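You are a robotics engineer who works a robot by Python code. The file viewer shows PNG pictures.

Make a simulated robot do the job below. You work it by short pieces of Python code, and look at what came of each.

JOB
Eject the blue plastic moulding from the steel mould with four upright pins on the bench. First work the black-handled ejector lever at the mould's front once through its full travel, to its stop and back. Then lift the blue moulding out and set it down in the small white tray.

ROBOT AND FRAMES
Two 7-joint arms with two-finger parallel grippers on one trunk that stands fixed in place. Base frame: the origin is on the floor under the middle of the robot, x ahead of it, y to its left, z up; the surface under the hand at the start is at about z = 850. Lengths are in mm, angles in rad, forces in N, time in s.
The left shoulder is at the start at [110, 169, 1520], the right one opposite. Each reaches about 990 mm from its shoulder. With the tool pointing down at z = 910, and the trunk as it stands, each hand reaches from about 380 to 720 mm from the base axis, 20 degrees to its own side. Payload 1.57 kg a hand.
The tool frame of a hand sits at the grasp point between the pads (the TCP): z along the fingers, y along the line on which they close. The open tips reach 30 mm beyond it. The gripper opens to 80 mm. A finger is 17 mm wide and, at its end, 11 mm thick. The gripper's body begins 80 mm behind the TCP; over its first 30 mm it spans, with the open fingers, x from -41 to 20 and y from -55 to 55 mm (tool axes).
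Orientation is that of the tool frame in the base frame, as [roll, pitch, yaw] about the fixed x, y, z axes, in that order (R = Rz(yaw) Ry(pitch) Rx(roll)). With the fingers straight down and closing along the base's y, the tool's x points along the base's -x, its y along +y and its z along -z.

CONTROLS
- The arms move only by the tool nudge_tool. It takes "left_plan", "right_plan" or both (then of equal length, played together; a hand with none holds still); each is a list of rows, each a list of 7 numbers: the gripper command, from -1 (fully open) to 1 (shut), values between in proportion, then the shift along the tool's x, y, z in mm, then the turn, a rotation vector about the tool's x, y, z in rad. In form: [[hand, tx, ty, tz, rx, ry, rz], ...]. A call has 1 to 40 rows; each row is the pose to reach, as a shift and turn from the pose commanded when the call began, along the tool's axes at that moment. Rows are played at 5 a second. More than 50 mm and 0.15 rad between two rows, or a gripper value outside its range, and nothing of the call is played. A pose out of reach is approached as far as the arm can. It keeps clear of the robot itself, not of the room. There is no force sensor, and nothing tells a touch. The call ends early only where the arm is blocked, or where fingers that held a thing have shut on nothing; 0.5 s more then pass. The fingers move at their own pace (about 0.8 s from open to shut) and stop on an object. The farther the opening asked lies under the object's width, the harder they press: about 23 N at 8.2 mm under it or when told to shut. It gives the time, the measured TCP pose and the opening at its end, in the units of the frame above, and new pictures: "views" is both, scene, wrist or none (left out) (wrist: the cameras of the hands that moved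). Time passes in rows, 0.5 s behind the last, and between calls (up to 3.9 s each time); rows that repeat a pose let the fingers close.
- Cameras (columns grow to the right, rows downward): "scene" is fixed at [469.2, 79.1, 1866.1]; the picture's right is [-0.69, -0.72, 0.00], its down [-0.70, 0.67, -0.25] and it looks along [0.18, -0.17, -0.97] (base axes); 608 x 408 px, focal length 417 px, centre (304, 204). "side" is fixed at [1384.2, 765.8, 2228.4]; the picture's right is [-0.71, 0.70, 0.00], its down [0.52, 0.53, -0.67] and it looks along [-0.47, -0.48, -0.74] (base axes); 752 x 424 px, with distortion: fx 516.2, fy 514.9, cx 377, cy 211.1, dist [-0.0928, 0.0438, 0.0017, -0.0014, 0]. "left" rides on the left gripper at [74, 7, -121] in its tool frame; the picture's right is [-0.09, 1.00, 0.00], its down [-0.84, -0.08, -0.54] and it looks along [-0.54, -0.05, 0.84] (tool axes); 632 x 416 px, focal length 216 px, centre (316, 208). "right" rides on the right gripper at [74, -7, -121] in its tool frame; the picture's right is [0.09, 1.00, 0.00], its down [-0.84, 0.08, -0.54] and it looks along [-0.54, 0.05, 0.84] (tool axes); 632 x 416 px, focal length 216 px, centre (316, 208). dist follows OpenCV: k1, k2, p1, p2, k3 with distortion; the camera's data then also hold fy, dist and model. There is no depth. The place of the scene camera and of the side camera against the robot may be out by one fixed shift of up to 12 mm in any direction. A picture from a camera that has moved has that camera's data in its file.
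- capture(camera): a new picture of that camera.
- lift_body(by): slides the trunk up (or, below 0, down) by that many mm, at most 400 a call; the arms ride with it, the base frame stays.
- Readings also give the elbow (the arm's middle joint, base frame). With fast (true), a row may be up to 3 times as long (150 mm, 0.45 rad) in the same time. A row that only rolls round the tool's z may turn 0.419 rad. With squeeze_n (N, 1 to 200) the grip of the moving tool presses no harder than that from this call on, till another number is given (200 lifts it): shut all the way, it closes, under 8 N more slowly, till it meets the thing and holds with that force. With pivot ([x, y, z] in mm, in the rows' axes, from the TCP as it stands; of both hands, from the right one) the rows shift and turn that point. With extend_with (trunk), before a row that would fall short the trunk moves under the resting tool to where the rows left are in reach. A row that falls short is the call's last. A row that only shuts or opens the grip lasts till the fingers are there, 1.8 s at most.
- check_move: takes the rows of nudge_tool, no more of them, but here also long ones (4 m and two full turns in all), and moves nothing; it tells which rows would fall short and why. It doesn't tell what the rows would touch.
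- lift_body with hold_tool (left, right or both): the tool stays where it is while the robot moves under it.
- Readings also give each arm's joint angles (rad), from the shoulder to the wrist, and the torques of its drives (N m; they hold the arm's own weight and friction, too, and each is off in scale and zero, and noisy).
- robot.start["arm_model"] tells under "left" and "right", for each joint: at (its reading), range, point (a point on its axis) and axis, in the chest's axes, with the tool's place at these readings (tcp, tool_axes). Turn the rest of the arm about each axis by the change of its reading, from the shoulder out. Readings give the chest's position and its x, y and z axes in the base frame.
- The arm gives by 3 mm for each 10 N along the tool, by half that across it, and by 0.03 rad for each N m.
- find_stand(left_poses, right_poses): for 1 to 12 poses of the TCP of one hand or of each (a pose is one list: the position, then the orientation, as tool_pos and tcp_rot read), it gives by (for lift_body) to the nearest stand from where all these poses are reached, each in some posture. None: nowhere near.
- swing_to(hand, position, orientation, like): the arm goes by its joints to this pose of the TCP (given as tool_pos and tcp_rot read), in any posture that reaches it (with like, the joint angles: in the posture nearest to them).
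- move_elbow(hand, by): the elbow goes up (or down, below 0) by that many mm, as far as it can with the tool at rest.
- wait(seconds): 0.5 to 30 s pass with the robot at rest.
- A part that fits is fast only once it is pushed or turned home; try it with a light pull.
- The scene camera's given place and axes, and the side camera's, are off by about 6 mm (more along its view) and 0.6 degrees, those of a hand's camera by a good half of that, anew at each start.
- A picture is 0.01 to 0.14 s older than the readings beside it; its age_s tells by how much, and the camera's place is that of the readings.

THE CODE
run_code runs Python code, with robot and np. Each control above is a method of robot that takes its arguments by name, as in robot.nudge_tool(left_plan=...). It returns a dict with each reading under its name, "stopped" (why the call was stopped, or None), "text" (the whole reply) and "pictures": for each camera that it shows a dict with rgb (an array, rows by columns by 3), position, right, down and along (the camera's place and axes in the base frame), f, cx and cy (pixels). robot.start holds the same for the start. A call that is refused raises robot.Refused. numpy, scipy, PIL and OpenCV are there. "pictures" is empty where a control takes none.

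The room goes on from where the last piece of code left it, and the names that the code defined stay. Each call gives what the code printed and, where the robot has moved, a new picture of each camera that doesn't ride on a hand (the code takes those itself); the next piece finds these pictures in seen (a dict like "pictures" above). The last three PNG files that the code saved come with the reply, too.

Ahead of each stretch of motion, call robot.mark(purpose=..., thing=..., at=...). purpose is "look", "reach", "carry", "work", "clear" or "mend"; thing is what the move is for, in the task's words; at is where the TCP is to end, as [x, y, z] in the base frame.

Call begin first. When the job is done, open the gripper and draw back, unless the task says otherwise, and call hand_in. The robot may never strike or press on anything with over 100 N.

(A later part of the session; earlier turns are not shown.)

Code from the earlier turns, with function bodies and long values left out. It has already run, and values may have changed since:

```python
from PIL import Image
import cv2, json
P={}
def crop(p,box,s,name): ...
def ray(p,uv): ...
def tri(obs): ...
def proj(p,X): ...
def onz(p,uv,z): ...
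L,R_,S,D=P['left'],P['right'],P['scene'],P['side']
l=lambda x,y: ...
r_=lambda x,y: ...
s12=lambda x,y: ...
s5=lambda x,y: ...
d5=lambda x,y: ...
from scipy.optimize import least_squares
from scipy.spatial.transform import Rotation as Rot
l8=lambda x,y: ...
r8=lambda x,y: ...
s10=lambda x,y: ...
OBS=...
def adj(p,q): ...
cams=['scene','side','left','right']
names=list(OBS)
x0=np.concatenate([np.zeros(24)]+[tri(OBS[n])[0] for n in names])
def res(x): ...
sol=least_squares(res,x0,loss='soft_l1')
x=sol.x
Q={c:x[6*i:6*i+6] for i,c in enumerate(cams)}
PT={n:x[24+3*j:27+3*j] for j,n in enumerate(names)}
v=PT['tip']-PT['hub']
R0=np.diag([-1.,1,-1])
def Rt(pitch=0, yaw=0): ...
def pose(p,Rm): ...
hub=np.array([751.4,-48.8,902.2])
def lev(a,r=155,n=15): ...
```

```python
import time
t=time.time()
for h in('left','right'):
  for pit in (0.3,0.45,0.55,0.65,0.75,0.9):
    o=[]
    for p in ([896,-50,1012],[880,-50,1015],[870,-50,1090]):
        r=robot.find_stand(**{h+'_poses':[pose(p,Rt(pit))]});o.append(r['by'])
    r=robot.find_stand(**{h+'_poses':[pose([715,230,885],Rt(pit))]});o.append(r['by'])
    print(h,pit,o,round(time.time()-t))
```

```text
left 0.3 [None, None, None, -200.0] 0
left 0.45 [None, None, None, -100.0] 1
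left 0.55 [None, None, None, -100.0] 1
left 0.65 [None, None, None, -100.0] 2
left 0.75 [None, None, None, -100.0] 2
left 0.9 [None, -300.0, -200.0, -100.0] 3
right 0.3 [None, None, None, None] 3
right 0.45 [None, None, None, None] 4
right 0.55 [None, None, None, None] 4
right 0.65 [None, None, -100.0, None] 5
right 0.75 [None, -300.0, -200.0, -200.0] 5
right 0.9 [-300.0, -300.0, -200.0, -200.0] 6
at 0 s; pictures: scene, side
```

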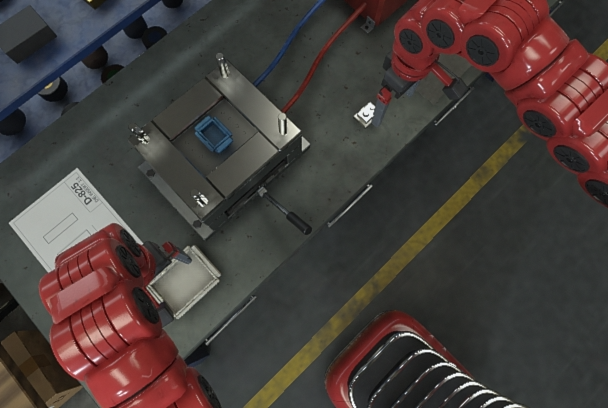

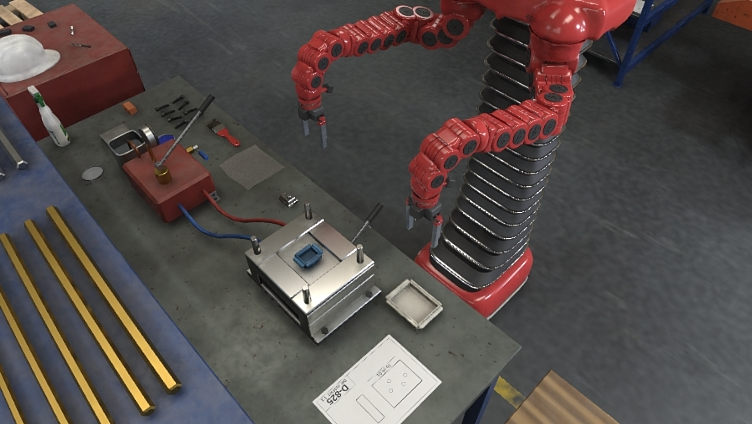

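```python
AM=robot.start['arm_model']
CH0=np.array(robot.start['chest position']);CA0=np.array(robot.start['chest axes']).T
def fk(h,q,ch=CH0,ca=CA0,full=False):
    m=AM[h];Rm=np.eye(3);t=np.zeros(3);pts=[];axs=[]
    for i in range(7):
        a=np.array(m['axis'][i]);p=np.array(m['point'][i])
        pts.append(ch+ca@(Rm@p+t));axs.append(ca@Rm@a)
        Ri=Rot.from_rotvec(a*(q[i]-m['at'][i])).as_matrix()
        t=Rm@(p-Ri@p)+t;Rm=Rm@Ri
    pos=ch+ca@(Rm@np.array(m['tcp'])+t);Ro=ca@Rm@np.array(m['tool_axes']).T
    return (pos,Ro,np.array(pts),np.array(axs)) if full else (pos,Ro)
for h in('left','right'):print(fk(h,robot.start[h+'_joint angles']))
def ik(h,p,Rm,dz=0,q0=None):
    m=AM[h];rg=np.array(m['range']);q0=np.clip(np.array(m['at'] if q0 is None else q0),rg[:,0]+1e-3,rg[:,1]-1e-3)
    def f(q):
        a,b=fk(h,q,CH0+[0,0,dz]);return np.concatenate([a-p,500*Rot.from_matrix(b@Rm.T).as_rotvec(),0.5*(q-q0)])
    s=least_squares(f,q0,bounds=(rg[:,0],rg[:,1]),max_nfev=80);return s.x,np.linalg.norm(s.fun[:6])
def maxx(h,y,z,Rm,dz):
    q,e=ik(h,np.array([1000,y,z]),Rm,dz)
    m=AM[h];rg=np.array(m['range'])
    def f(q):
        a,b=fk(h,q,CH0+[0,0,dz]);return np.concatenate([[0.05*(a[0]-1100),a[1]-y,a[2]-z],500*Rot.from_matrix(b@Rm.T).as_rotvec()])
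    s=least_squares(f,np.clip(q,rg[:,0]+1e-4,rg[:,1]-1e-4),bounds=(rg[:,0],rg[:,1]),max_nfev=60);return fk(h,s.x,CH0+[0,0,dz])[0][0].round(0)
for h in('left','right'):
    for pit in(0.6,0.75,0.9,1.0,1.1):
        print(h,pit,[maxx(h,-50,1015,Rt(pit),dz) for dz in(-150,-200,-250,-300,-350)])
```

```text
(array([ 683.83097079,  204.36526117, 1169.00532551]), array([[-1.00001980e+00,  2.46029777e-03, -8.28865229e-04],
       [ 2.46492859e-03,  9.99996400e-01,  1.37012916e-03],
       [ 8.32239096e-04,  1.36806950e-03, -1.00002227e+00]]))
(array([ 636.05059695, -315.4496391 , 1169.90199373]), array([[-0.99999257,  0.00132434,  0.00810191],
       [ 0.0013155 ,  0.99999853, -0.00114718],
       [-0.00810341, -0.00113583, -0.99999283]]))
left 0.6 [np.float64(813.0), np.float64(813.0), np.float64(807.0), np.float64(797.0), np.float64(781.0)]
left 0.75 [np.float64(837.0), np.float64(838.0), np.float64(835.0), np.float64(827.0), np.float64(813.0)]
left 0.9 [np.float64(855.0), np.float64(859.0), np.float64(859.0), np.float64(853.0), np.float64(842.0)]
left 1.0 [np.float64(864.0), np.float64(870.0), np.float64(871.0), np.float64(867.0), np.float64(858.0)]
left 1.1 [np.float64(870.0), np.float64(879.0), np.float64(882.0), np.float64(880.0), np.float64(873.0)]
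right 0.6 [np.float64(842.0), np.float64(842.0), np.float64(837.0), np.float64(827.0), np.float64(812.0)]
right 0.75 [np.float64(866.0), np.float64(868.0), np.float64(865.0), np.float64(857.0), np.float64(844.0)]
right 0.9 [np.float64(885.0), np.float64(889.0), np.float64(888.0), np.float64(883.0), np.float64(872.0)]
right 1.0 [np.float64(894.0), np.float64(900.0), np.float64(901.0), np.float64(898.0), np.float64(889.0)]
right 1.1 [np.float64(901.0), np.float64(909.0), np.float64(912.0), np.float64(910.0), np.float64(903.0)]
at 0 s; pictures: none, as the robot has not moved
```

```python
def fs(h,ps): return robot.find_stand(**{h+'_poses':ps})['by']
def bis(h,y,z,Rm):
    lo,hi=780,960;by=None
    while hi-lo>3:
        m=(lo+hi)/2;b=fs(h,[pose([m,y,z],Rm)])
        if b is None:hi=m
        else:lo=m;by=b
    return round(lo),by
for h in('left','right'):
    for pit in(0.6,0.75,0.85,0.95,1.05,1.15):
        print(h,pit,bis(h,-50,1015,Rt(pit)),'flip',bis(h,-50,1015,Rt(pit)@Rot.from_euler('z',np.pi).as_matrix()))
def rows(p0,R0_,lst):
    return [[float(g)]+[float(a) for a in R0_.T@(np.array(p)-p0)]+[float(a) for a in Rot.from_matrix(R0_.T@Rm).as_rotvec()] for g,p,Rm in lst]
def cur(r,h): return np.array(r[h+'_tool_pos'],float),Rot.from_euler('xyz',r[h+'_tcp_rot']).as_matrix()
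for h in('left','right'):
    r=robot.check_move(**{h+'_plan':rows(*cur(robot.start,h),[(-1,[875,-50,1015],Rt(0.95))])});print(r['text'])
```

```text
left 0.6 (831, -200.0) flip (831, -200.0)
left 0.75 (862, -200.0) flip (862, -200.0)
left 0.85 (878, -200.0) flip (878, -200.0)
left 0.95 (892, -200.0) flip (892, -200.0)
left 1.05 (904, -300.0) flip (904, -300.0)
left 1.15 (918, -300.0) flip (918, -300.0)
right 0.6 (859, -200.0) flip (859, -200.0)
right 0.75 (890, -200.0) flip (890, -200.0)
right 0.85 (907, -200.0) flip (907, -200.0)
right 0.95 (921, -200.0) flip (921, -200.0)
right 1.05 (932, -300.0) flip (932, -300.0)
right 1.15 (946, -300.0) flip (946, -300.0)
left hand would fall short: row 1 (row 1: the arm can't take that pose from this posture; short by 42.0 mm and 0.122 rad; the last pose is in reach with the trunk moved by -100.0 mm; with extend_with the robot looks for a place from which the rows are in reach)
every row is in reach
at 0 s; pictures: scene, side
```

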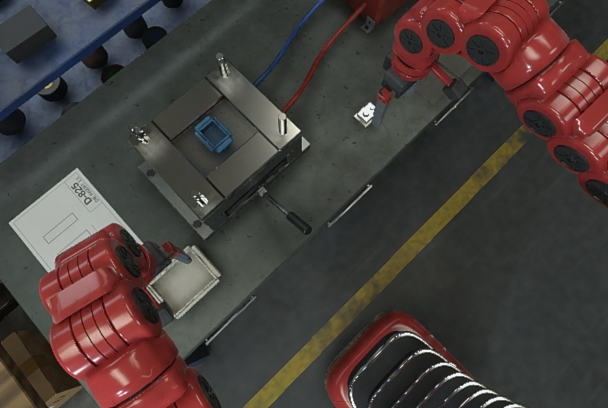

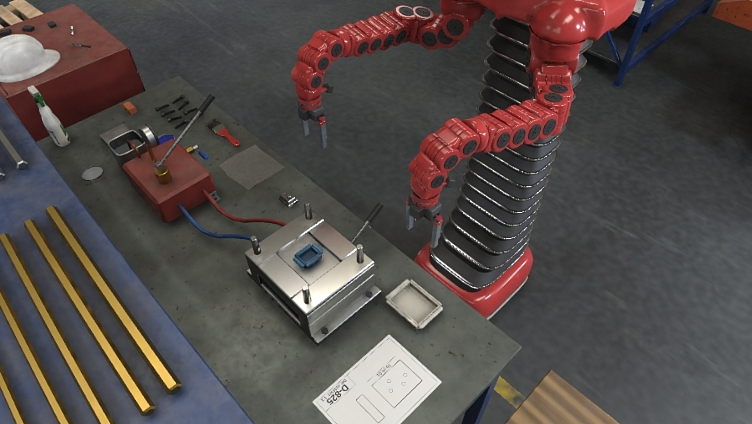

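```python
def ok(h,lst,r=robot.start):
    t=robot.check_move(**{h+'_plan':rows(*cur(r,h),lst)})['text'];return t.startswith('every'),t
for dz in(-110,-140,-170,-200):
    o=[]
    for pit in(0.75,0.85,0.95):
        lo,hi=800,940
        while hi-lo>3:
            m=(lo+hi)/2
            if ok('left',[(-1,[700,-50,1080-dz],Rt(0.4)),(-1,[m,-50,1015-dz],Rt(pit))])[0]:lo=m
            else:hi=m
        o.append(round(lo))
    print(dz,o)
    up=np.array([0,0,-dz])
    for p0 in(-0.2,0,0.2):
        print('  lever',p0,ok('left',[(-1,lev(32)+up+[0,0,60],Rt(p0))]+[(-1,lev(a)+up,Rt(p0+np.radians(32-a))) for a in(32,20,10,0,-10)])[1][:200])
    print('  tray',ok('left',[(-1,np.array([720,230,1100])+up,Rt(.85)),(-1,np.array([705,230,878])+up,Rt(.85))])[1][:200])
```

```text
-110 [855, 868, 881]
  lever -0.2 left hand would fall short: row 4, 5, 6 (row 4: joint 2, 3 at its end (1 is at the shoulder); short by 20.0 mm and 0.122 rad; another posture of the arm reaches the last pose; with extend_with the rob
  lever 0 left hand would fall short: row 3, 4, 5, 6 (row 3: joint 2, 3 at its end (1 is at the shoulder); short by 20.0 mm and 0.122 rad; another posture of the arm reaches the last pose; with extend_with the 
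  lever 0.2 left hand would fall short: row 1, 2, 3, 4, 5, 6 (row 1: joint 3, 6 at its end (1 is at the shoulder); short by 129.0 mm and 0.105 rad; another posture of the arm reaches the last pose; with extend_wi
  tray every row is in reach
-140 [859, 874, 885]
  lever -0.2 left hand would fall short: row 4, 5, 6 (row 4: joint 2, 3 at its end (1 is at the shoulder); short by 23.0 mm and 0.14 rad; another posture of the arm reaches the last pose; with extend_with the robo
  lever 0 left hand would fall short: row 3 (row 3: joint 3 at its end (1 is at the shoulder); short by 20.0 mm and 0.14 rad; another posture of the arm reaches the last pose; with extend_with the robot looks f
  lever 0.2 left hand would fall short: row 1, 2, 3, 4, 5, 6 (row 1: joint 3, 6 at its end (1 is at the shoulder); short by 124.0 mm and 0.105 rad; another posture of the arm reaches the last pose; with extend_wi
  tray every row is in reach
-170 [861, 879, 890]
  lever -0.2 left hand would fall short: row 4, 5, 6 (row 4: joint 2, 3 at its end (1 is at the shoulder); short by 23.0 mm and 0.157 rad; another posture of the arm reaches the last pose; with extend_with the rob
  lever 0 left hand would fall short: row 3, 4, 5, 6 (row 3: joint 3 at its end (1 is at the shoulder); short by 19.0 mm and 0.122 rad; another posture of the arm reaches the last pose; with extend_with the rob
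  lever 0.2 left hand would fall short: row 1, 2, 3, 4, 5, 6 (row 1: joint 3, 6 at its end (1 is at the shoulder); short by 110.0 mm and 0.087 rad; another posture of the arm reaches the last pose; with extend_wi
  tray every row is in reach
-200 [861, 879, 894]
  lever -0.2 left hand would fall short: row 1, 4, 5, 6 (row 1: joint 2, 6 at its end (1 is at the shoulder); short by 12.0 mm and 0.017 rad; another posture of the arm reaches the last pose; with extend_with the 
  lever 0 left hand would fall short: row 3, 4, 5, 6 (row 3: joint 3, 6 at its end (1 is at the shoulder); short by 16.0 mm and 0.105 rad; another posture of the arm reaches the last pose; with extend_with the 
  lever 0.2 left hand would fall short: row 2, 3, 4, 5, 6 (row 2: joint 3, 6 at its end (1 is at the shoulder); short by 47.0 mm and 0.0 rad; another posture of the arm reaches the last pose; with extend_with the
  tray left hand would fall short: row 1 (row 1: joint 3, 6 at its end (1 is at the shoulder); short by 77.0 mm and 0.471 rad; another posture of the arm reaches the last pose; with extend_with the robot loo
at 0 s; pictures: scene, side
```

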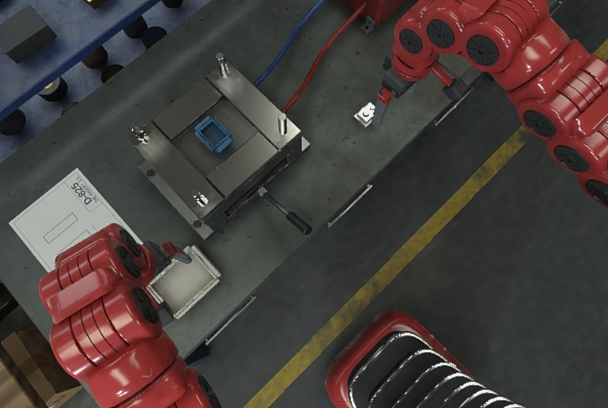

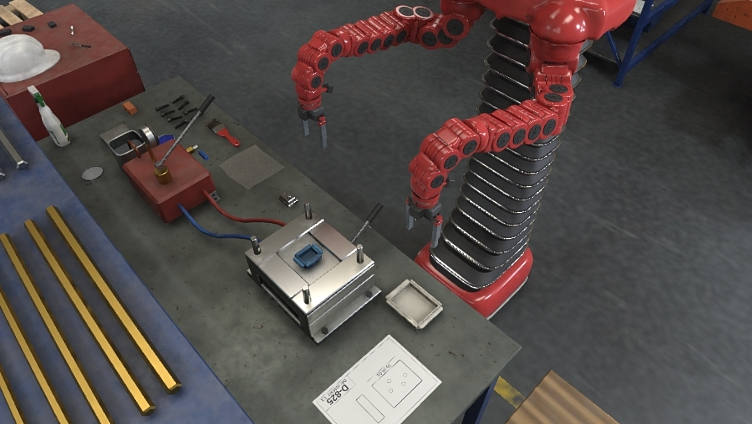

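```python
def sh(t): return 'OK' if t[0] else t[1][22:130]
for dz in(0,-50,-100,-150):
    up=np.array([0,0,-dz])
    for h in('right','left'):
      for p0,k in((-0.2,1),(0,1),(0,0),(0,0.5),(0.2,0)):
        print(dz,h,p0,k,sh(ok(h,[(-1,lev(32)+up+[0,0,60],Rt(p0))]+[(-1,lev(a)+up,Rt(p0+k*np.radians(32-a))) for a in(32,20,10,0,-10,0,10,20,32)])))
for dz in(-100,-150,-200):
    up=np.array([0,0,-dz]);A=lambda *a:np.array(a)+up
    for h in('left','right'):
      for pit in(0.85,0.95):
        print(dz,h,pit,sh(ok(h,[(-1,A(830,-50,1110),Rt(pit)),(-1,A(868,-50,1014),Rt(pit)),(-1,A(865,-50,1060),Rt(pit)),(-1,A(850,-30,1130),Rt(pit)),(-1,A(780,180,1130),Rt(pit)),(-1,A(715,230,980),Rt(pit)),(-1,A(700,230,878),Rt(pit))])))
```

```text
0 right -0.2 1 short: row 5, 6, 7, 8 (row 5: joint 2, 3, 4 at its end (1 is at the shoulder); short by 26.0 mm and 0.175 ra
0 right 0 1 short: row 1, 2, 3, 4, 5, 6, 7, 8, 9, 10 (row 1: joint 3, 6 at its end (1 is at the shoulder); short by 224.
0 right 0 0 short: row 1, 2, 3, 4, 5, 6, 7, 8, 9, 10 (row 1: joint 3, 6 at its end (1 is at the shoulder); short by 224.
0 right 0 0.5 short: row 1, 2, 3, 4, 5, 6, 7, 8, 9, 10 (row 1: joint 3, 6 at its end (1 is at the shoulder); short by 224.
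0 right 0.2 0 short: row 1, 2, 3, 4, 5, 6, 7, 8, 9, 10 (row 1: joint 3, 6 at its end (1 is at the shoulder); short by 251.
0 left -0.2 1 hort: row 2, 10 (row 2: the arm can't take that pose from this posture; short by 20.0 mm and 0.0 rad; the la
0 left 0 1 hort: row 5, 6, 7, 8 (row 5: joint 2, 3, 4 at its end (1 is at the shoulder); short by 26.0 mm and 0.175 rad
0 left 0 0 OK
0 left 0 0.5 OK
0 left 0.2 0 OK
-50 right -0.2 1 short: row 4, 5, 6, 7, 8, 9 (row 4: joint 2, 3 at its end (1 is at the shoulder); short by 27.0 mm and 0.175
-50 right 0 1 short: row 1, 2, 3, 4, 5, 6, 7, 8, 9, 10 (row 1: joint 3, 6 at its end (1 is at the shoulder); short by 211.
-50 right 0 0 short: row 1, 2, 3, 4, 5, 6, 7, 8, 9, 10 (row 1: joint 3, 6 at its end (1 is at the shoulder); short by 211.
-50 right 0 0.5 short: row 1, 2, 3, 4, 5, 6, 7, 8, 9, 10 (row 1: joint 3, 6 at its end (1 is at the shoulder); short by 211.
-50 right 0.2 0 short: row 1, 2, 3, 4, 5, 6, 7, 8, 9, 10 (row 1: joint 3, 6 at its end (1 is at the shoulder); short by 237.
-50 left -0.2 1 hort: row 5, 6, 7, 8 (row 5: joint 2, 3 at its end (1 is at the shoulder); short by 27.0 mm and 0.175 rad; a
-50 left 0 1 hort: row 3, 4, 5, 6, 7, 8, 9 (row 3: joint 2, 3 at its end (1 is at the shoulder); short by 8.0 mm and 0.05
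-50 left 0 0 OK
-50 left 0 0.5 hort: row 4, 5, 7, 8 (row 4: joint 2, 3 at its end (1 is at the shoulder); short by 8.0 mm and 0.035 rad; an
-50 left 0.2 0 OK
-100 right -0.2 1 short: row 3, 4, 5, 6, 7, 8, 9 (row 3: joint 2, 3 at its end (1 is at the shoulder); short by 9.0 mm and 0.0
-100 right 0 1 short: row 1, 2, 3, 4, 5, 6, 7, 8, 9, 10 (row 1: joint 3, 6 at its end (1 is at the shoulder); short by 200.
-100 right 0 0 short: row 1, 2, 3, 4, 5, 6, 7, 8, 9, 10 (row 1: joint 3, 6 at its end (1 is at the shoulder); short by 200.
-100 right 0 0.5 short: row 1, 2, 3, 4, 5, 6, 7, 8, 9, 10 (row 1: joint 3, 6 at its end (1 is at the shoulder); short by 200.
-100 right 0.2 0 short: row 1, 2, 3, 4, 5, 6, 7, 8, 9, 10 (row 1: joint 3, 6 at its end (1 is at the shoulder); short by 232.
-100 left -0.2 1 hort: row 4, 5, 6, 7, 8, 9 (row 4: joint 2, 3 at its end (1 is at the shoulder); short by 18.0 mm and 0.122 
-100 left 0 1 hort: row 3, 4, 5, 6, 7, 8, 9, 10 (row 3: joint 2, 3 at its end (1 is at the shoulder); short by 17.0 mm and
-100 left 0 0 OK
-100 left 0 0.5 hort: row 3, 4, 5, 6, 7, 8, 9 (row 3: joint 2, 3 at its end (1 is at the shoulder); short by 7.0 mm and 0.01
-100 left 0.2 0 hort: row 1, 2, 3, 4, 5, 6, 7, 8, 9, 10 (row 1: joint 3, 6 at its end (1 is at the shoulder); short by 129.0
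-150 right -0.2 1 short: row 3, 4, 5, 6, 7, 8, 9 (row 3: joint 3, 6 at its end (1 is at the shoulder); short by 9.0 mm and 0.0
-150 right 0 1 short: row 1, 2, 3, 4, 5, 6, 7, 8, 9, 10 (row 1: joint 3, 6 at its end (1 is at the shoulder); short by 192.
-150 right 0 0 short: row 1, 2, 3, 4, 5, 6, 7, 8, 9, 10 (row 1: joint 3, 6 at its end (1 is at the shoulder); short by 192.
-150 right 0 0.5 short: row 1, 2, 3, 4, 5, 6, 7, 8, 9, 10 (row 1: joint 3, 6 at its end (1 is at the shoulder); short by 192.
-150 right 0.2 0 short: row 1, 2, 3, 4, 5, 6, 7, 8, 9, 10 (row 1: joint 3, 6 at its end (1 is at the shoulder); short by 232.
-150 left -0.2 1 hort: row 4, 5, 6, 7, 8, 9 (row 4: joint 2, 3 at its end (1 is at the shoulder); short by 24.0 mm and 0.157 
-150 left 0 1 hort: row 3, 4, 10 (row 3: joint 3 at its end (1 is at the shoulder); short by 20.0 mm and 0.14 rad; another
-150 left 0 0 OK
-150 left 0 0.5 hort: row 3, 4, 9 (row 3: joint 3, 6 at its end (1 is at the shoulder); short by 5.0 mm and 0.017 rad; anoth
-150 left 0.2 0 hort: row 1, 2, 3, 4, 5, 6, 7, 8, 9, 10 (row 1: joint 3, 6 at its end (1 is at the shoulder); short by 119.0
-100 left 0.85 OK
-100 left 0.95 OK
-100 right 0.85 short: row 5, 6, 7 (row 5: the arm would meet the other arm; short by 56.0 mm and 0.0 rad; another posture o
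-100 right 0.95 short: row 5, 6, 7 (row 5: the arm would meet the other arm; short by 49.0 mm and 0.0 rad; another posture o
-150 left 0.85 OK
-150 left 0.95 OK
-150 right 0.85 short: row 5, 6, 7 (row 5: the arm would meet the other arm; short by 67.0 mm and 0.0 rad; another posture o
-150 right 0.95 short: row 5, 6, 7 (row 5: the arm would meet the other arm; short by 67.0 mm and 0.0 rad; another posture o
-200 left 0.85 OK
-200 left 0.95 OK
-200 right 0.85 short: row 5, 6, 7 (row 5: the arm would meet the other arm; short by 66.0 mm and 0.0 rad; another posture o
-200 right 0.95 short: row 5, 6, 7 (row 5: the arm would meet the other arm; short by 66.0 mm and 0.0 rad; another posture o
at 0 s; pictures: scene, side
```

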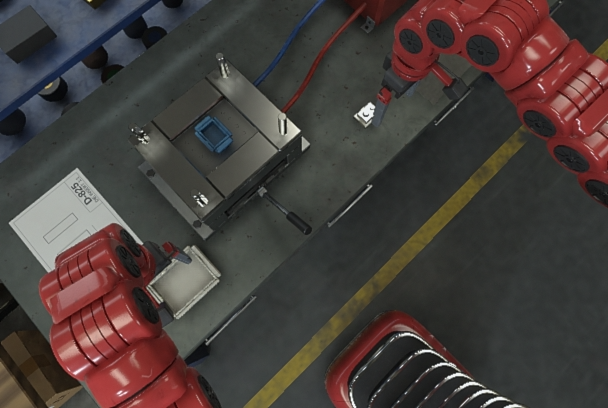

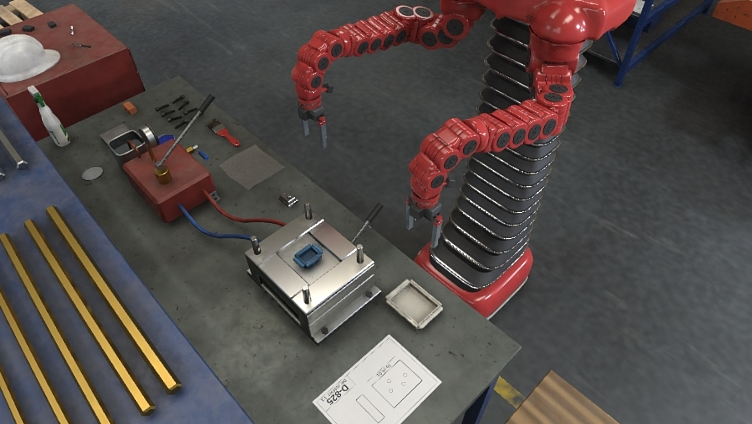

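```python
from scipy.interpolate import BSpline
from scipy.spatial.transform import Slerp
def G(a,r=158): a=np.radians(a);return hub+r*np.array([-np.cos(a),0,np.sin(a)])
def levpose(a,p0=-0.1,k=0.6,d=10):
    Rm=Rt(p0+k*np.radians(32-a));return G(a)-d*Rm[:,2],Rm
def gw(w): return float(np.clip(1-w/40,-1,1))
def path(ctrl,Ra,Rb,ga,gb,step=30,n=None,rot_end=1.0,rot_start=0.0):
    c=np.array(ctrl,float);k=min(2,len(c)-1)
    kn=np.concatenate([np.zeros(k),np.linspace(0,1,len(c)-k+1),np.ones(k)])
    pts=BSpline(kn,c,k)(np.linspace(0,1,400));s=np.concatenate([[0],np.cumsum(np.linalg.norm(np.diff(pts,axis=0),axis=1))])
    ang=Rot.from_matrix(Ra.T@Rb).magnitude()
    if n is None:n=int(max(3,np.ceil(s[-1]/step),np.ceil(ang/0.08/(rot_end-rot_start))))
    sl=Slerp([0,1],Rot.from_matrix([Ra,Rb]));out=[]
    for i in range(1,n+1):
        u=i/n;e=0.3*u+0.7*(3*u*u-2*u**3)
        p=np.array([np.interp(e*s[-1],s,pts[:,j]) for j in range(3)])
        out.append((ga+(gb-ga)*min(1,u*1.3),p,sl(np.clip((e-rot_start)/(rot_end-rot_start),0,1)).as_matrix()))
    return out
p_s,R_s=cur(robot.start,'left')
for p0,k in((-0.1,0.6),(-0.1,0.8),(-0.1,1),(-0.15,0.8),(0,0.5)):
    pg,Rg=levpose(32,p0,k);pre=pg-70*Rg[:,2]
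    A=path([p_s,[pre[0]+8,pre[1],1150],pre],R_s,Rg,-1,gw(52))
    print(p0,k,len(A),pg.round(1),sh(ok('left',A+[(0,pg,Rg)]+[(1,*levpose(a,p0,k)) for a in list(range(28,-12,-4))+list(range(-4,33,4))])))
```

```text
-0.1 0.6 10 [618.4 -48.8 995.9] OK
-0.1 0.8 10 [618.4 -48.8 995.9] OK
-0.1 1 10 [618.4 -48.8 995.9] OK
-0.15 0.8 10 [618.9 -48.8 995.8] OK
0 0.5 11 [617.4 -48.8 995.9] OK
at 0 s; pictures: scene, side
```

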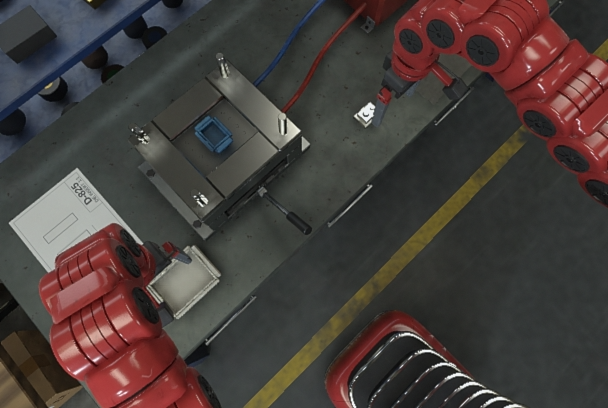

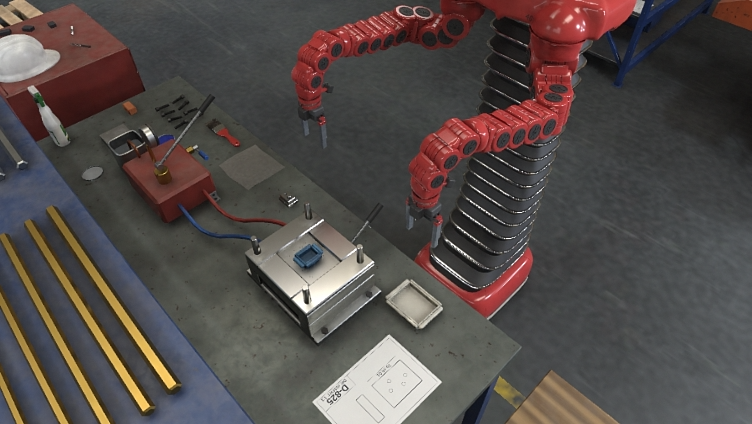

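```python
CMD=[p_s.copy(),R_s.copy()];LOG=[]
def go(lst,views='wrist',**kw):
    global last
    r=robot.nudge_tool(left_plan=rows(CMD[0],CMD[1],lst),views=views,**kw);last=r
    CMD[0]=np.array(lst[-1][1],float);CMD[1]=lst[-1][2]
    p,Rm=cur(r,'left');LOG.append((CMD[0].copy(),CMD[1].copy(),r))
    print('stopped',r['stopped'],'t',r['t'],'pos',p,'err',(p-CMD[0]).round(1),'rerr',Rot.from_matrix(Rm@CMD[1].T).as_rotvec().round(3),'w',r['left_gripper_width'])
    print('  q',r['left_joint angles'],'tau',r['left_joint torques'],'chest',r['chest position'])
    return r
pg,Rg=levpose(32,-0.1,1);pre=pg-70*Rg[:,2]
robot.mark(purpose='reach',thing='black-handled ejector lever',at=[float(a) for a in pg])
r=go(path([p_s,[pre[0]+8,pre[1],1150],pre],R_s,Rg,-1,gw(52)))
print(r['text'])
def show(p,pts,name,s=2,box=None):
    im=Image.fromarray(p['rgb']);box=box or (0,0,im.width,im.height);im=im.crop(box)
    im=np.array(im.resize((im.width*s,im.height*s),Image.BICUBIC));im=(255*(im/255.)**0.75).astype(np.uint8)
    for X in pts:
        u=(proj(p,X)-box[:2])*s;cv2.drawMarker(im,(int(u[0]),int(u[1])),(255,255,0),cv2.MARKER_CROSS,10,1)
    Image.fromarray(im).save(name)
W1=r['pictures']['left']
show(W1,list(PT.values())+[G(32)],'a.png')
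```

```text
stopped None t 3.6 pos [ 624.9  -48.3 1064.1] err [-0.5  0.5 -1.4] rerr [-0.002  0.001  0.001] w 51.0
  q [0.244, 0.534, -0.422, -0.007, 0.08, -0.548, 0.606] tau [0.03, 12.93, -0.49, 2.85, 0.15, -0.07, -0.01] chest [3.9, -1.2, 1434.0]
t: 3.6
left_tool_pos: [624.9, -48.3, 1064.1]
left_tcp_rot: [-3.14, -0.101, -3.141]
left_gripper_width: 51.0
left_joint angles: [0.244, 0.534, -0.422, -0.007, 0.08, -0.548, 0.606]
left_joint torques: [0.03, 12.93, -0.49, 2.85, 0.15, -0.07, -0.01]
left_elbow: [487.8, 59.7, 1360.6]
right_tool_pos: [639.3, -316.9, 1166.0]
right_tcp_rot: [3.14, -0.003, -3.141]
right_gripper_width: 80.2
right_joint angles: [1.175, 0.595, -0.59, 0.045, 0.204, -0.609, 0.049]
right_joint torques: [0.29, 8.59, 2.34, 2.91, -0.08, -0.06, -0.04]
right_elbow: [441.7, -324.0, 1421.7]
left joints allow a turn about the tool's z of: [3.491, -2.618]
trunk travel left (down, up): [-834.0, 56.0]
chest position: [3.9, -1.2, 1434.0]
chest axes: [[1.0, 0.0, -0.0033], [0.0, 1.0, 0.0009], [0.0033, -0.0009, 1.0]]
at 4 s; pictures: scene, side, a.png
```

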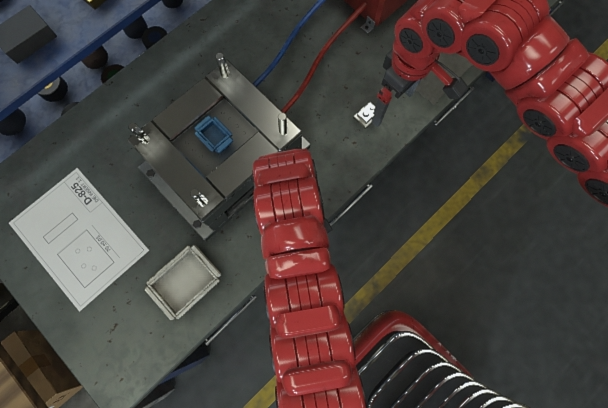

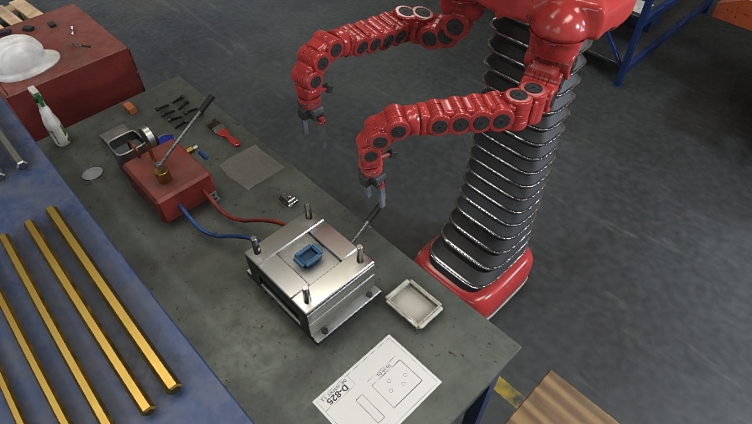

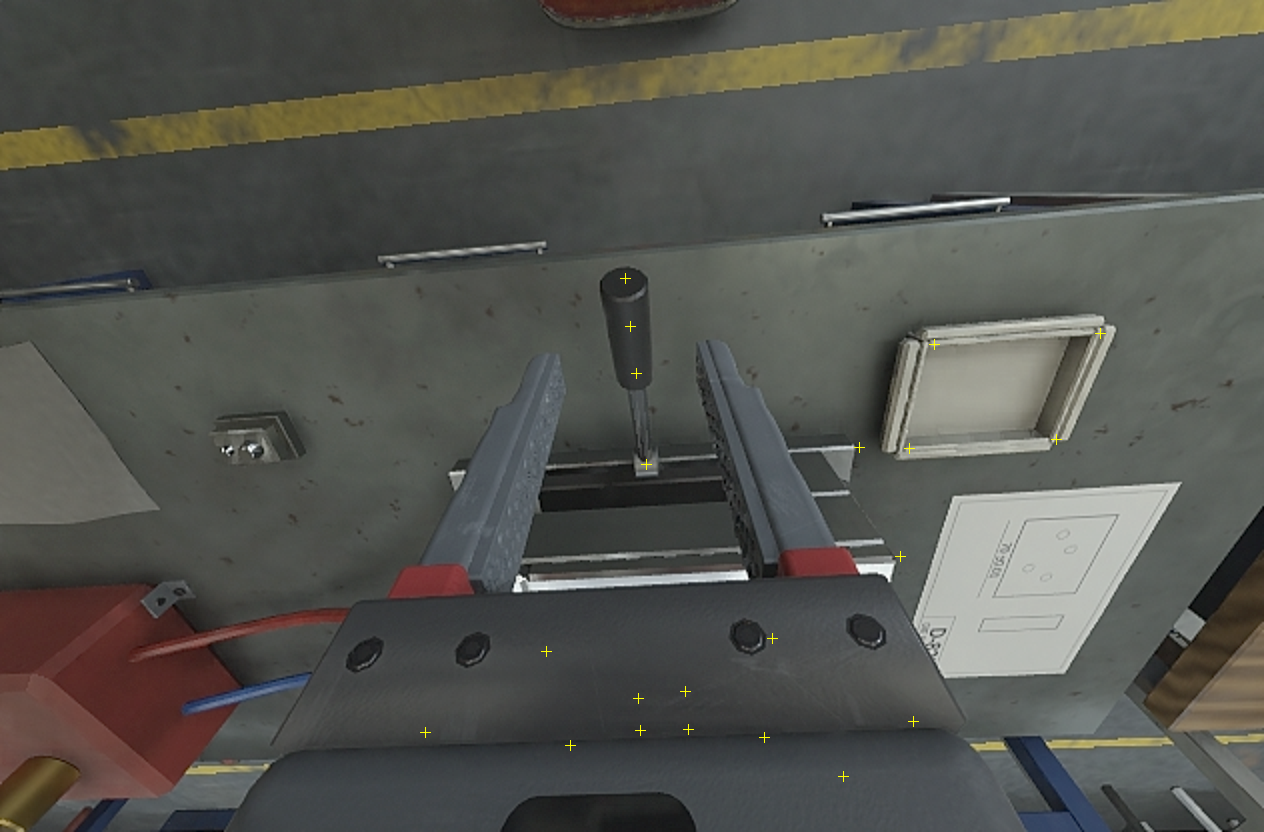

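```python
p,Rm=cur(r,'left')
print('tips',[2*proj(W1,p+Rm@np.array([0,s*25.5,30])) for s in(-1,1)])
r=go(path([pre,pg],Rg,Rg,gw(52),gw(44),n=4)+[(1,pg,Rg)])
W2=r['pictures']['left']
show(W2,list(PT.values())+[G(32)],'a.png')
```

```text
tips [array([565.33795902, 377.41898019]), array([698.34804388, 366.76447877])]
stopped None t 5.5 pos [618.2 -50.4 996.3] err [-0.2 -1.6  0.4] rerr [-0.004  0.003  0.001] w 20.9
  q [0.164, 0.503, -0.37, -0.037, 0.012, -0.485, 0.578] tau [1.24, 16.79, 1.26, 3.91, -0.47, -1.11, 0.03] chest [3.8, -1.4, 1434.0]
at 6 s; pictures: scene, side, a.png
```

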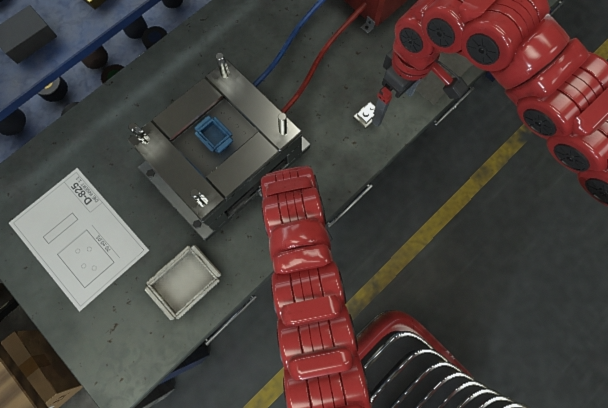

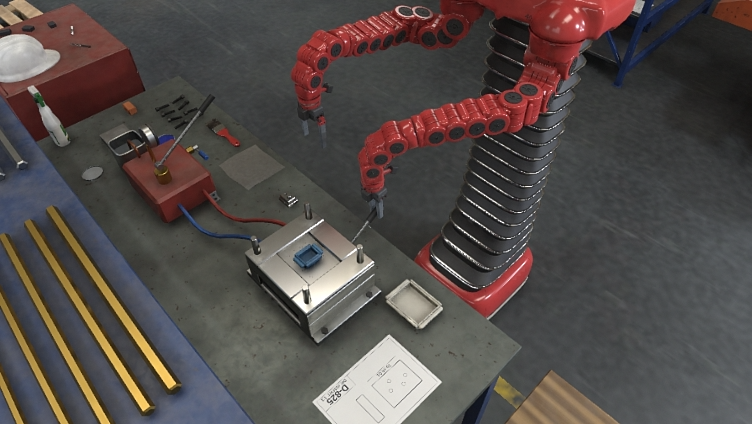

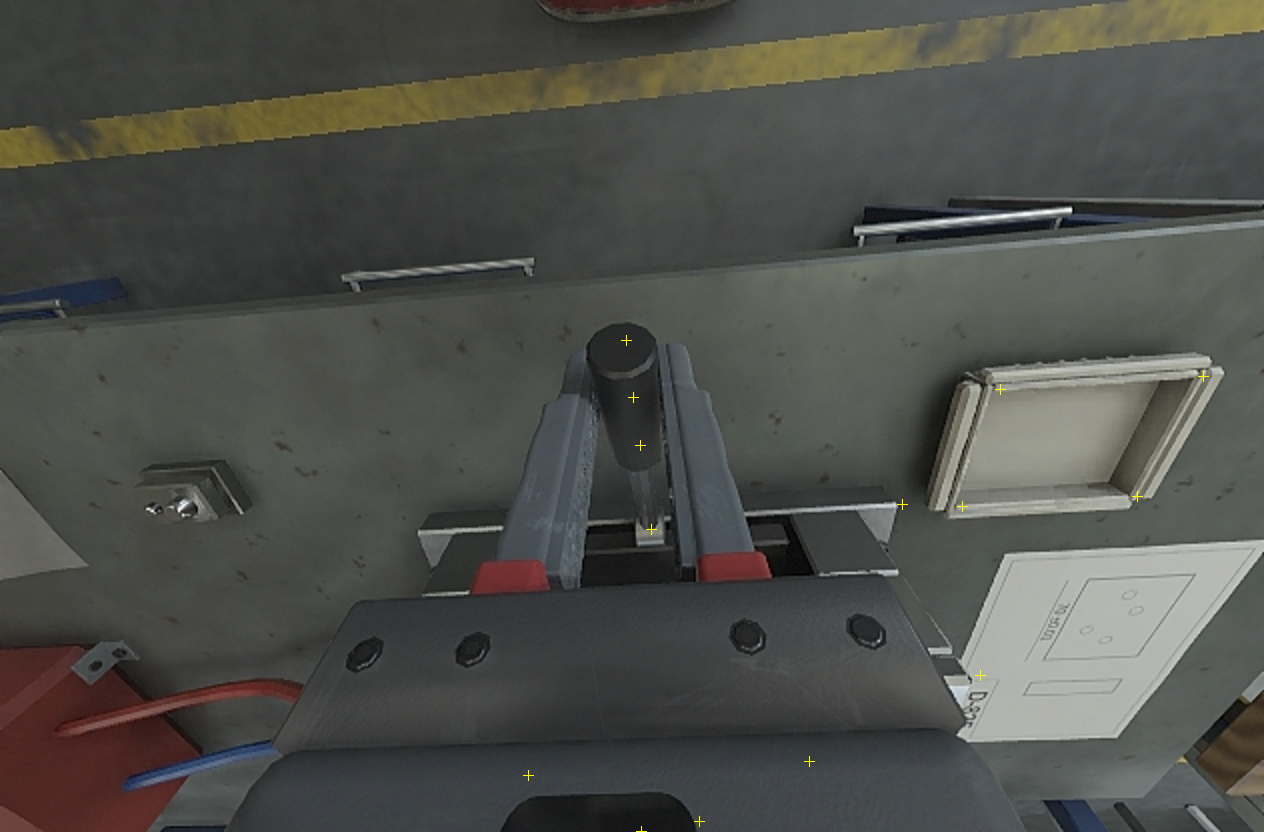

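```python
hub[1]=-50.5
LP=lambda a:levpose(a,-0.1,1)
robot.mark(purpose='work',thing='black-handled ejector lever',at=[float(a) for a in LP(0)[0]])
r=go([(1,*LP(a)) for a in(30.5,28,25,22,19,16,13,11)],views='both')
W3=r['pictures']['left']
show(W3,[hub,G(11),G(11,187),G(11,118)],'a.png')
def mouldview(name='b.png'):
    s=robot.capture(camera='scene')['pictures']['scene'];d=robot.capture(camera='side')['pictures']['side']
    f=lambda p,b:np.array(Image.fromarray(p['rgb']).crop(b).resize((600,600),Image.BICUBIC))
    Image.fromarray(np.vstack([np.hstack([f(P['scene'],(185,105,245,165)),f(s,(185,105,245,165))]),np.hstack([f(P['side'],(280,225,340,285)),f(d,(280,225,340,285))])])).save(name)
    def cen(p,b):
        a=p['rgb'][b[1]:b[3],b[0]:b[2]].astype(float);m=(a[...,2]-a[...,0])>15;yy,xx=np.nonzero(m);return (xx.mean()+b[0]+.5,yy.mean()+b[1]+.5)
    for ss,dd in((P['scene'],P['side']),(s,d)):
        c1,c2=cen(ss,(185,105,245,165)),cen(dd,(280,225,340,285));print(np.round(c1,2),np.round(c2,2),tri([(adj(ss,Q['scene']),c1),(adj(dd,Q['side']),c2)]))
    return s,d
_=mouldview()
```

```text
stopped None t 7.6 pos [593.  -49.2 944.3] err [-0.7  1.3  2.3] rerr [-0.003  0.002  0.001] w 20.9
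  q [0.267, 0.627, -0.642, -0.253, 0.145, -0.169, 0.906] tau [-1.47, -1.22, -1.34, -3.53, 0.27, -1.31, 0.03] chest [3.3, -1.0, 1432.6]
[213.76 134.53] [308.62 256.2 ] (array([ 895.2,  -48.2, 1004.4]), [0.2, 0.2])
[212.27 131.61] [307.92 252.81] (array([ 895.1,  -48.4, 1020.4]), [0.2, 0.2])
at 8 s; pictures: scene, side, a.png, b.png
```

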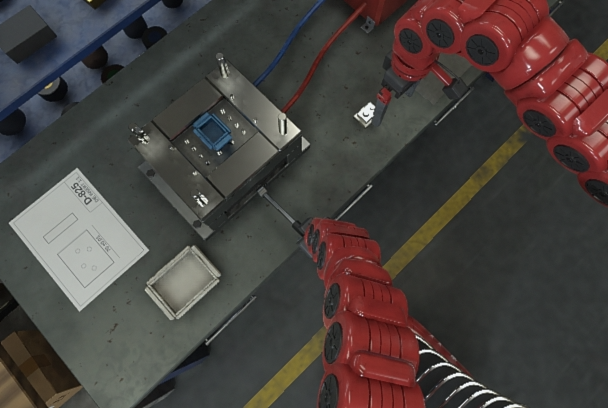

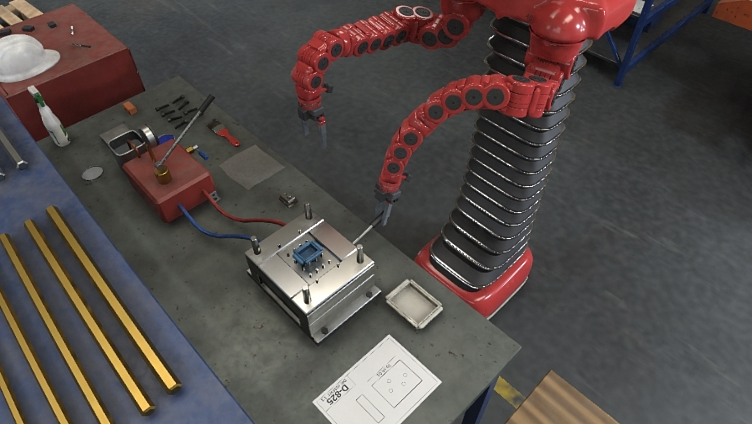

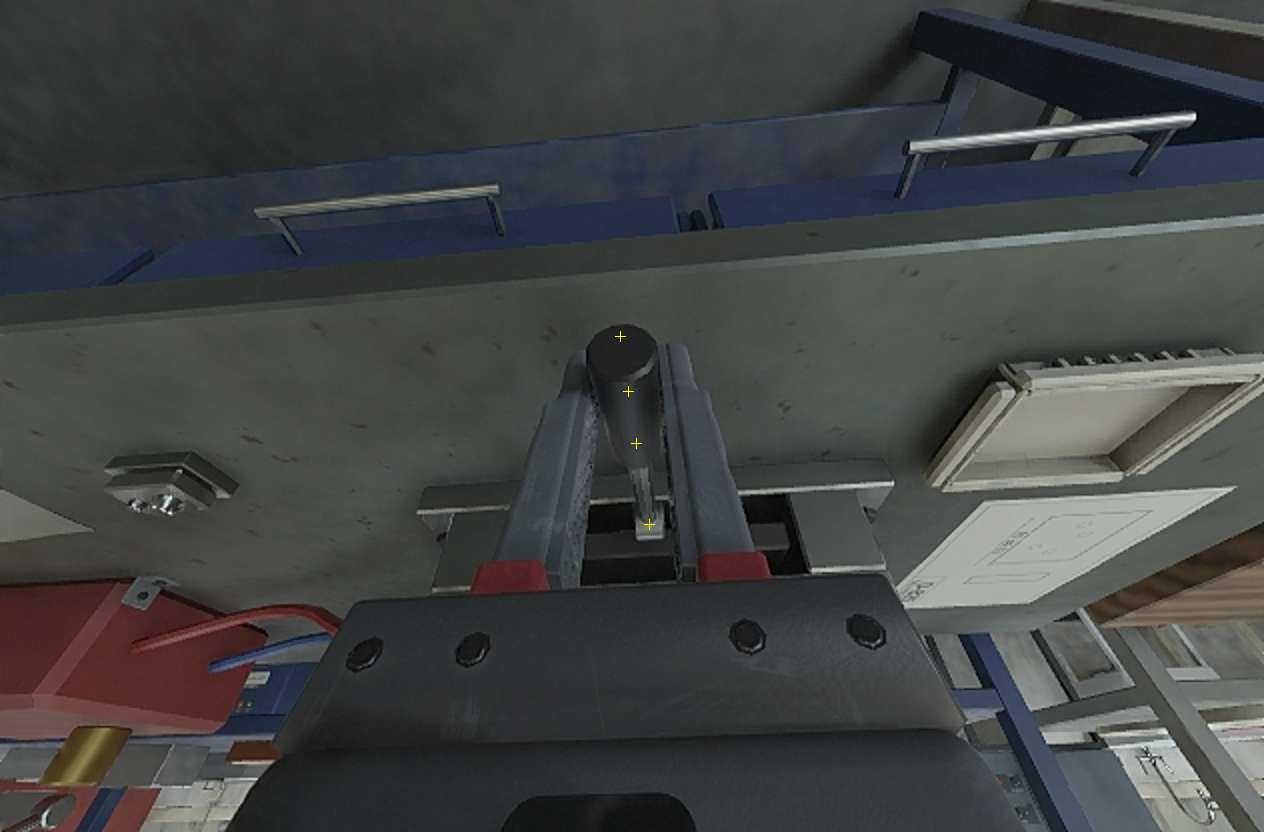

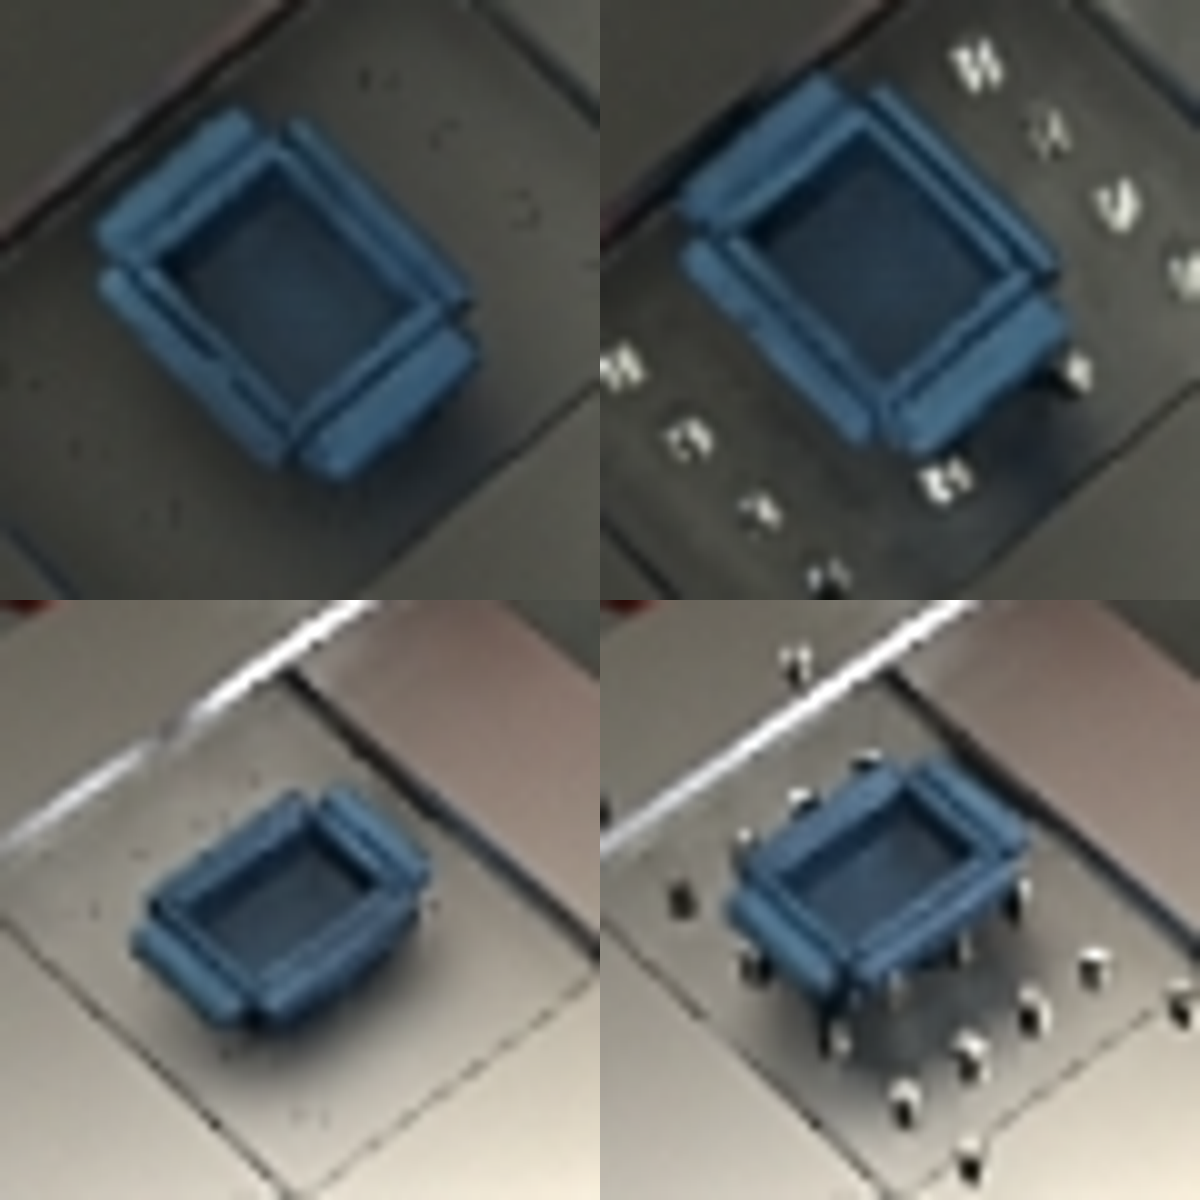

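```python
def LP2(a,k):
    Rm=Rt(-0.1+np.radians(21)+k*np.radians(11-a));return G(a)-10*Rm[:,2],Rm
def okc(lst): return robot.check_move(left_plan=rows(CMD[0],CMD[1],lst))['text'][:260]
for k in(1,0.5,0,-0.3):
    print(k,okc([(1,*LP2(a,k)) for a in range(9,-11,-2)]))
def force(r):
    q=np.array(r['left_joint angles']);ch=np.array(r['chest position'])
    p,Rm,pts,axs=fk('left',q,ch,full=True)
    J=np.array([np.cross(a,(p-c)/1000) for a,c in zip(axs,pts)]);return J
for c,Rm,rr in LOG: print(force(rr).round(2).T,rr['left_joint torques'])
```

```text
1 left hand would fall short: row 4, 5, 6, 7, 8, 9, 10 (row 4: joint 3, 4 at its end (1 is at the shoulder); short by 5.0 mm and 0.035 rad; another posture of the arm reaches the last pose; with extend_with the robot looks for a place from which the rows are in 
0.5 every row is in reach
0 every row is in reach
-0.3 every row is in reach
[[ 0.21  0.81  0.47  0.99 -0.17  0.53 -0.  ]
 [ 0.5   0.2   0.6  -0.7  -0.25 -0.37 -0.  ]
 [-0.    1.06  0.02  0.64  0.02 -0.05  0.  ]] [0.03, 12.93, -0.49, 2.85, 0.15, -0.07, -0.01]
[[ 0.21  0.99  0.42  1.14 -0.16  0.54 -0.  ]
 [ 0.5   0.16  0.64 -0.71 -0.25 -0.35 -0.  ]
 [-0.    1.11 -0.03  0.56  0.02 -0.05  0.  ]] [1.24, 16.79, 1.26, 3.91, -0.47, -1.11, 0.03]
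[[ 0.18  0.95  0.45  0.8  -0.15  0.38 -0.  ]
 [ 0.42  0.26  0.22 -1.41 -0.12 -0.51 -0.  ]
 [-0.    0.81  0.16  0.27 -0.04  0.11 -0.  ]] [-1.47, -1.22, -1.34, -3.53, 0.27, -1.31, 0.03]
at 8 s; pictures: scene, side
```

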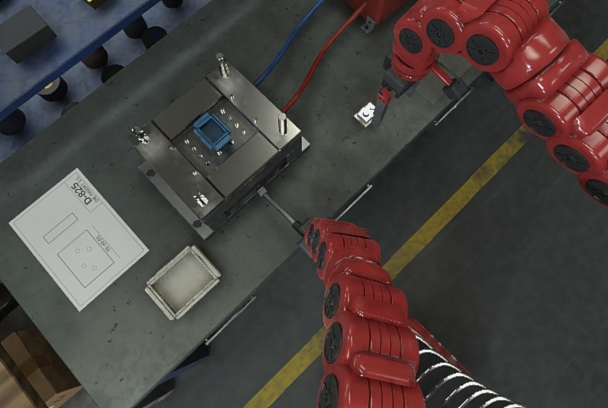

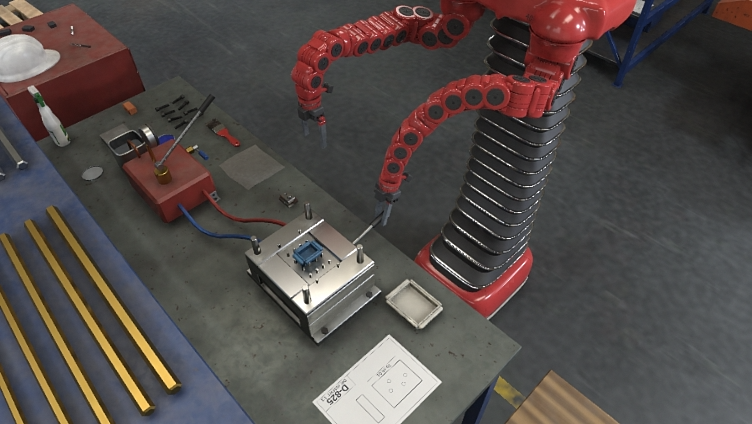

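```python
def cen(p,b):
    a=p['rgb'][b[1]:b[3],b[0]:b[2]].astype(float);m=(a[...,2]-a[...,0])>15;yy,xx=np.nonzero(m);return (xx.mean()+b[0]+.5,yy.mean()+b[1]+.5)
def mpos(r):
    s,d=r['pictures']['scene'],r['pictures']['side']
    return tri([(adj(s,Q['scene']),cen(s,(180,100,245,165))),(adj(d,Q['side']),cen(d,(280,225,340,285)))])[0]
a=11;zprev=1020.4
while a>-6:
    r=go([(1,*LP2(a-2,0.3)),(1,*LP2(a-4,0.3))],views='both');a-=4
    m=mpos(r);e=r['left_tool_pos'][2]-CMD[0][2];print('a',a,'moulding',m,'rise',m[2]-zprev)
    if r['stopped'] or e>5 or m[2]-zprev<1.8:break
    zprev=m[2]
W4=r['pictures']['left']
show(W4,[hub,G(a),G(a,187),G(a,118)],'a.png');_=mouldview()
```

```text
stopped None t 8.6 pos [591.9 -50.1 933.4] err [0.2 0.4 2.4] rerr [-0.001 -0.008  0.001] w 20.9
  q [0.194, 0.625, -0.613, -0.281, 0.08, -0.133, 0.969] tau [-0.74, -2.68, -0.19, -7.58, 0.2, -2.28, 0.05] chest [3.1, -0.7, 1434.3]
Traceback (most recent call last):
  File "code17", line 10, in <module>
    m=mpos(r);e=r['left_tool_pos'][2]-CMD[0][2];print('a',a,'moulding',m,'rise',m[2]-zprev)
  File "code17", line 5, in mpos
    s,d=r['pictures']['scene'],r['pictures']['side']
                               ~~~~~~~~~~~~~^^^^^^^^
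KeyError: 'side'
at 9 s; pictures: scene, side
```

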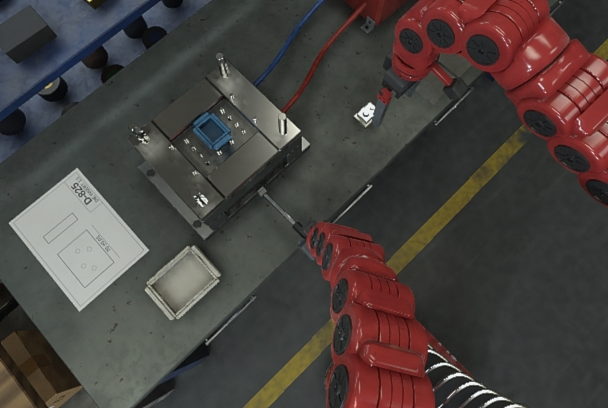

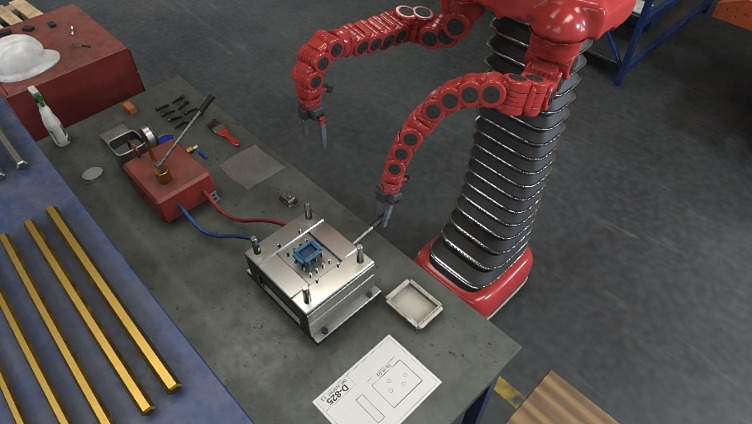

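```python
def mpos(r=None):
    s=robot.capture(camera='scene')['pictures']['scene'];d=robot.capture(camera='side')['pictures']['side']
    return tri([(adj(s,Q['scene']),cen(s,(180,100,245,165))),(adj(d,Q['side']),cen(d,(280,225,340,285)))])[0]
print(a,mpos())
W4=r['pictures']['left']
def strip(ws,name='a.png',box=(260,130,380,300),s=4):
    ims=[np.array(Image.fromarray(w['rgb']).crop(box).resize(((box[2]-box[0])*s,(box[3]-box[1])*s),Image.BICUBIC)) for w in ws]
    Image.fromarray((255*(np.hstack(ims)/255.)**0.7).astype(np.uint8)).save(name)
strip([W2,W3,W4])
```

```text
7 [ 894.7  -48.1 1024. ]
at 9 s; pictures: a.png
```

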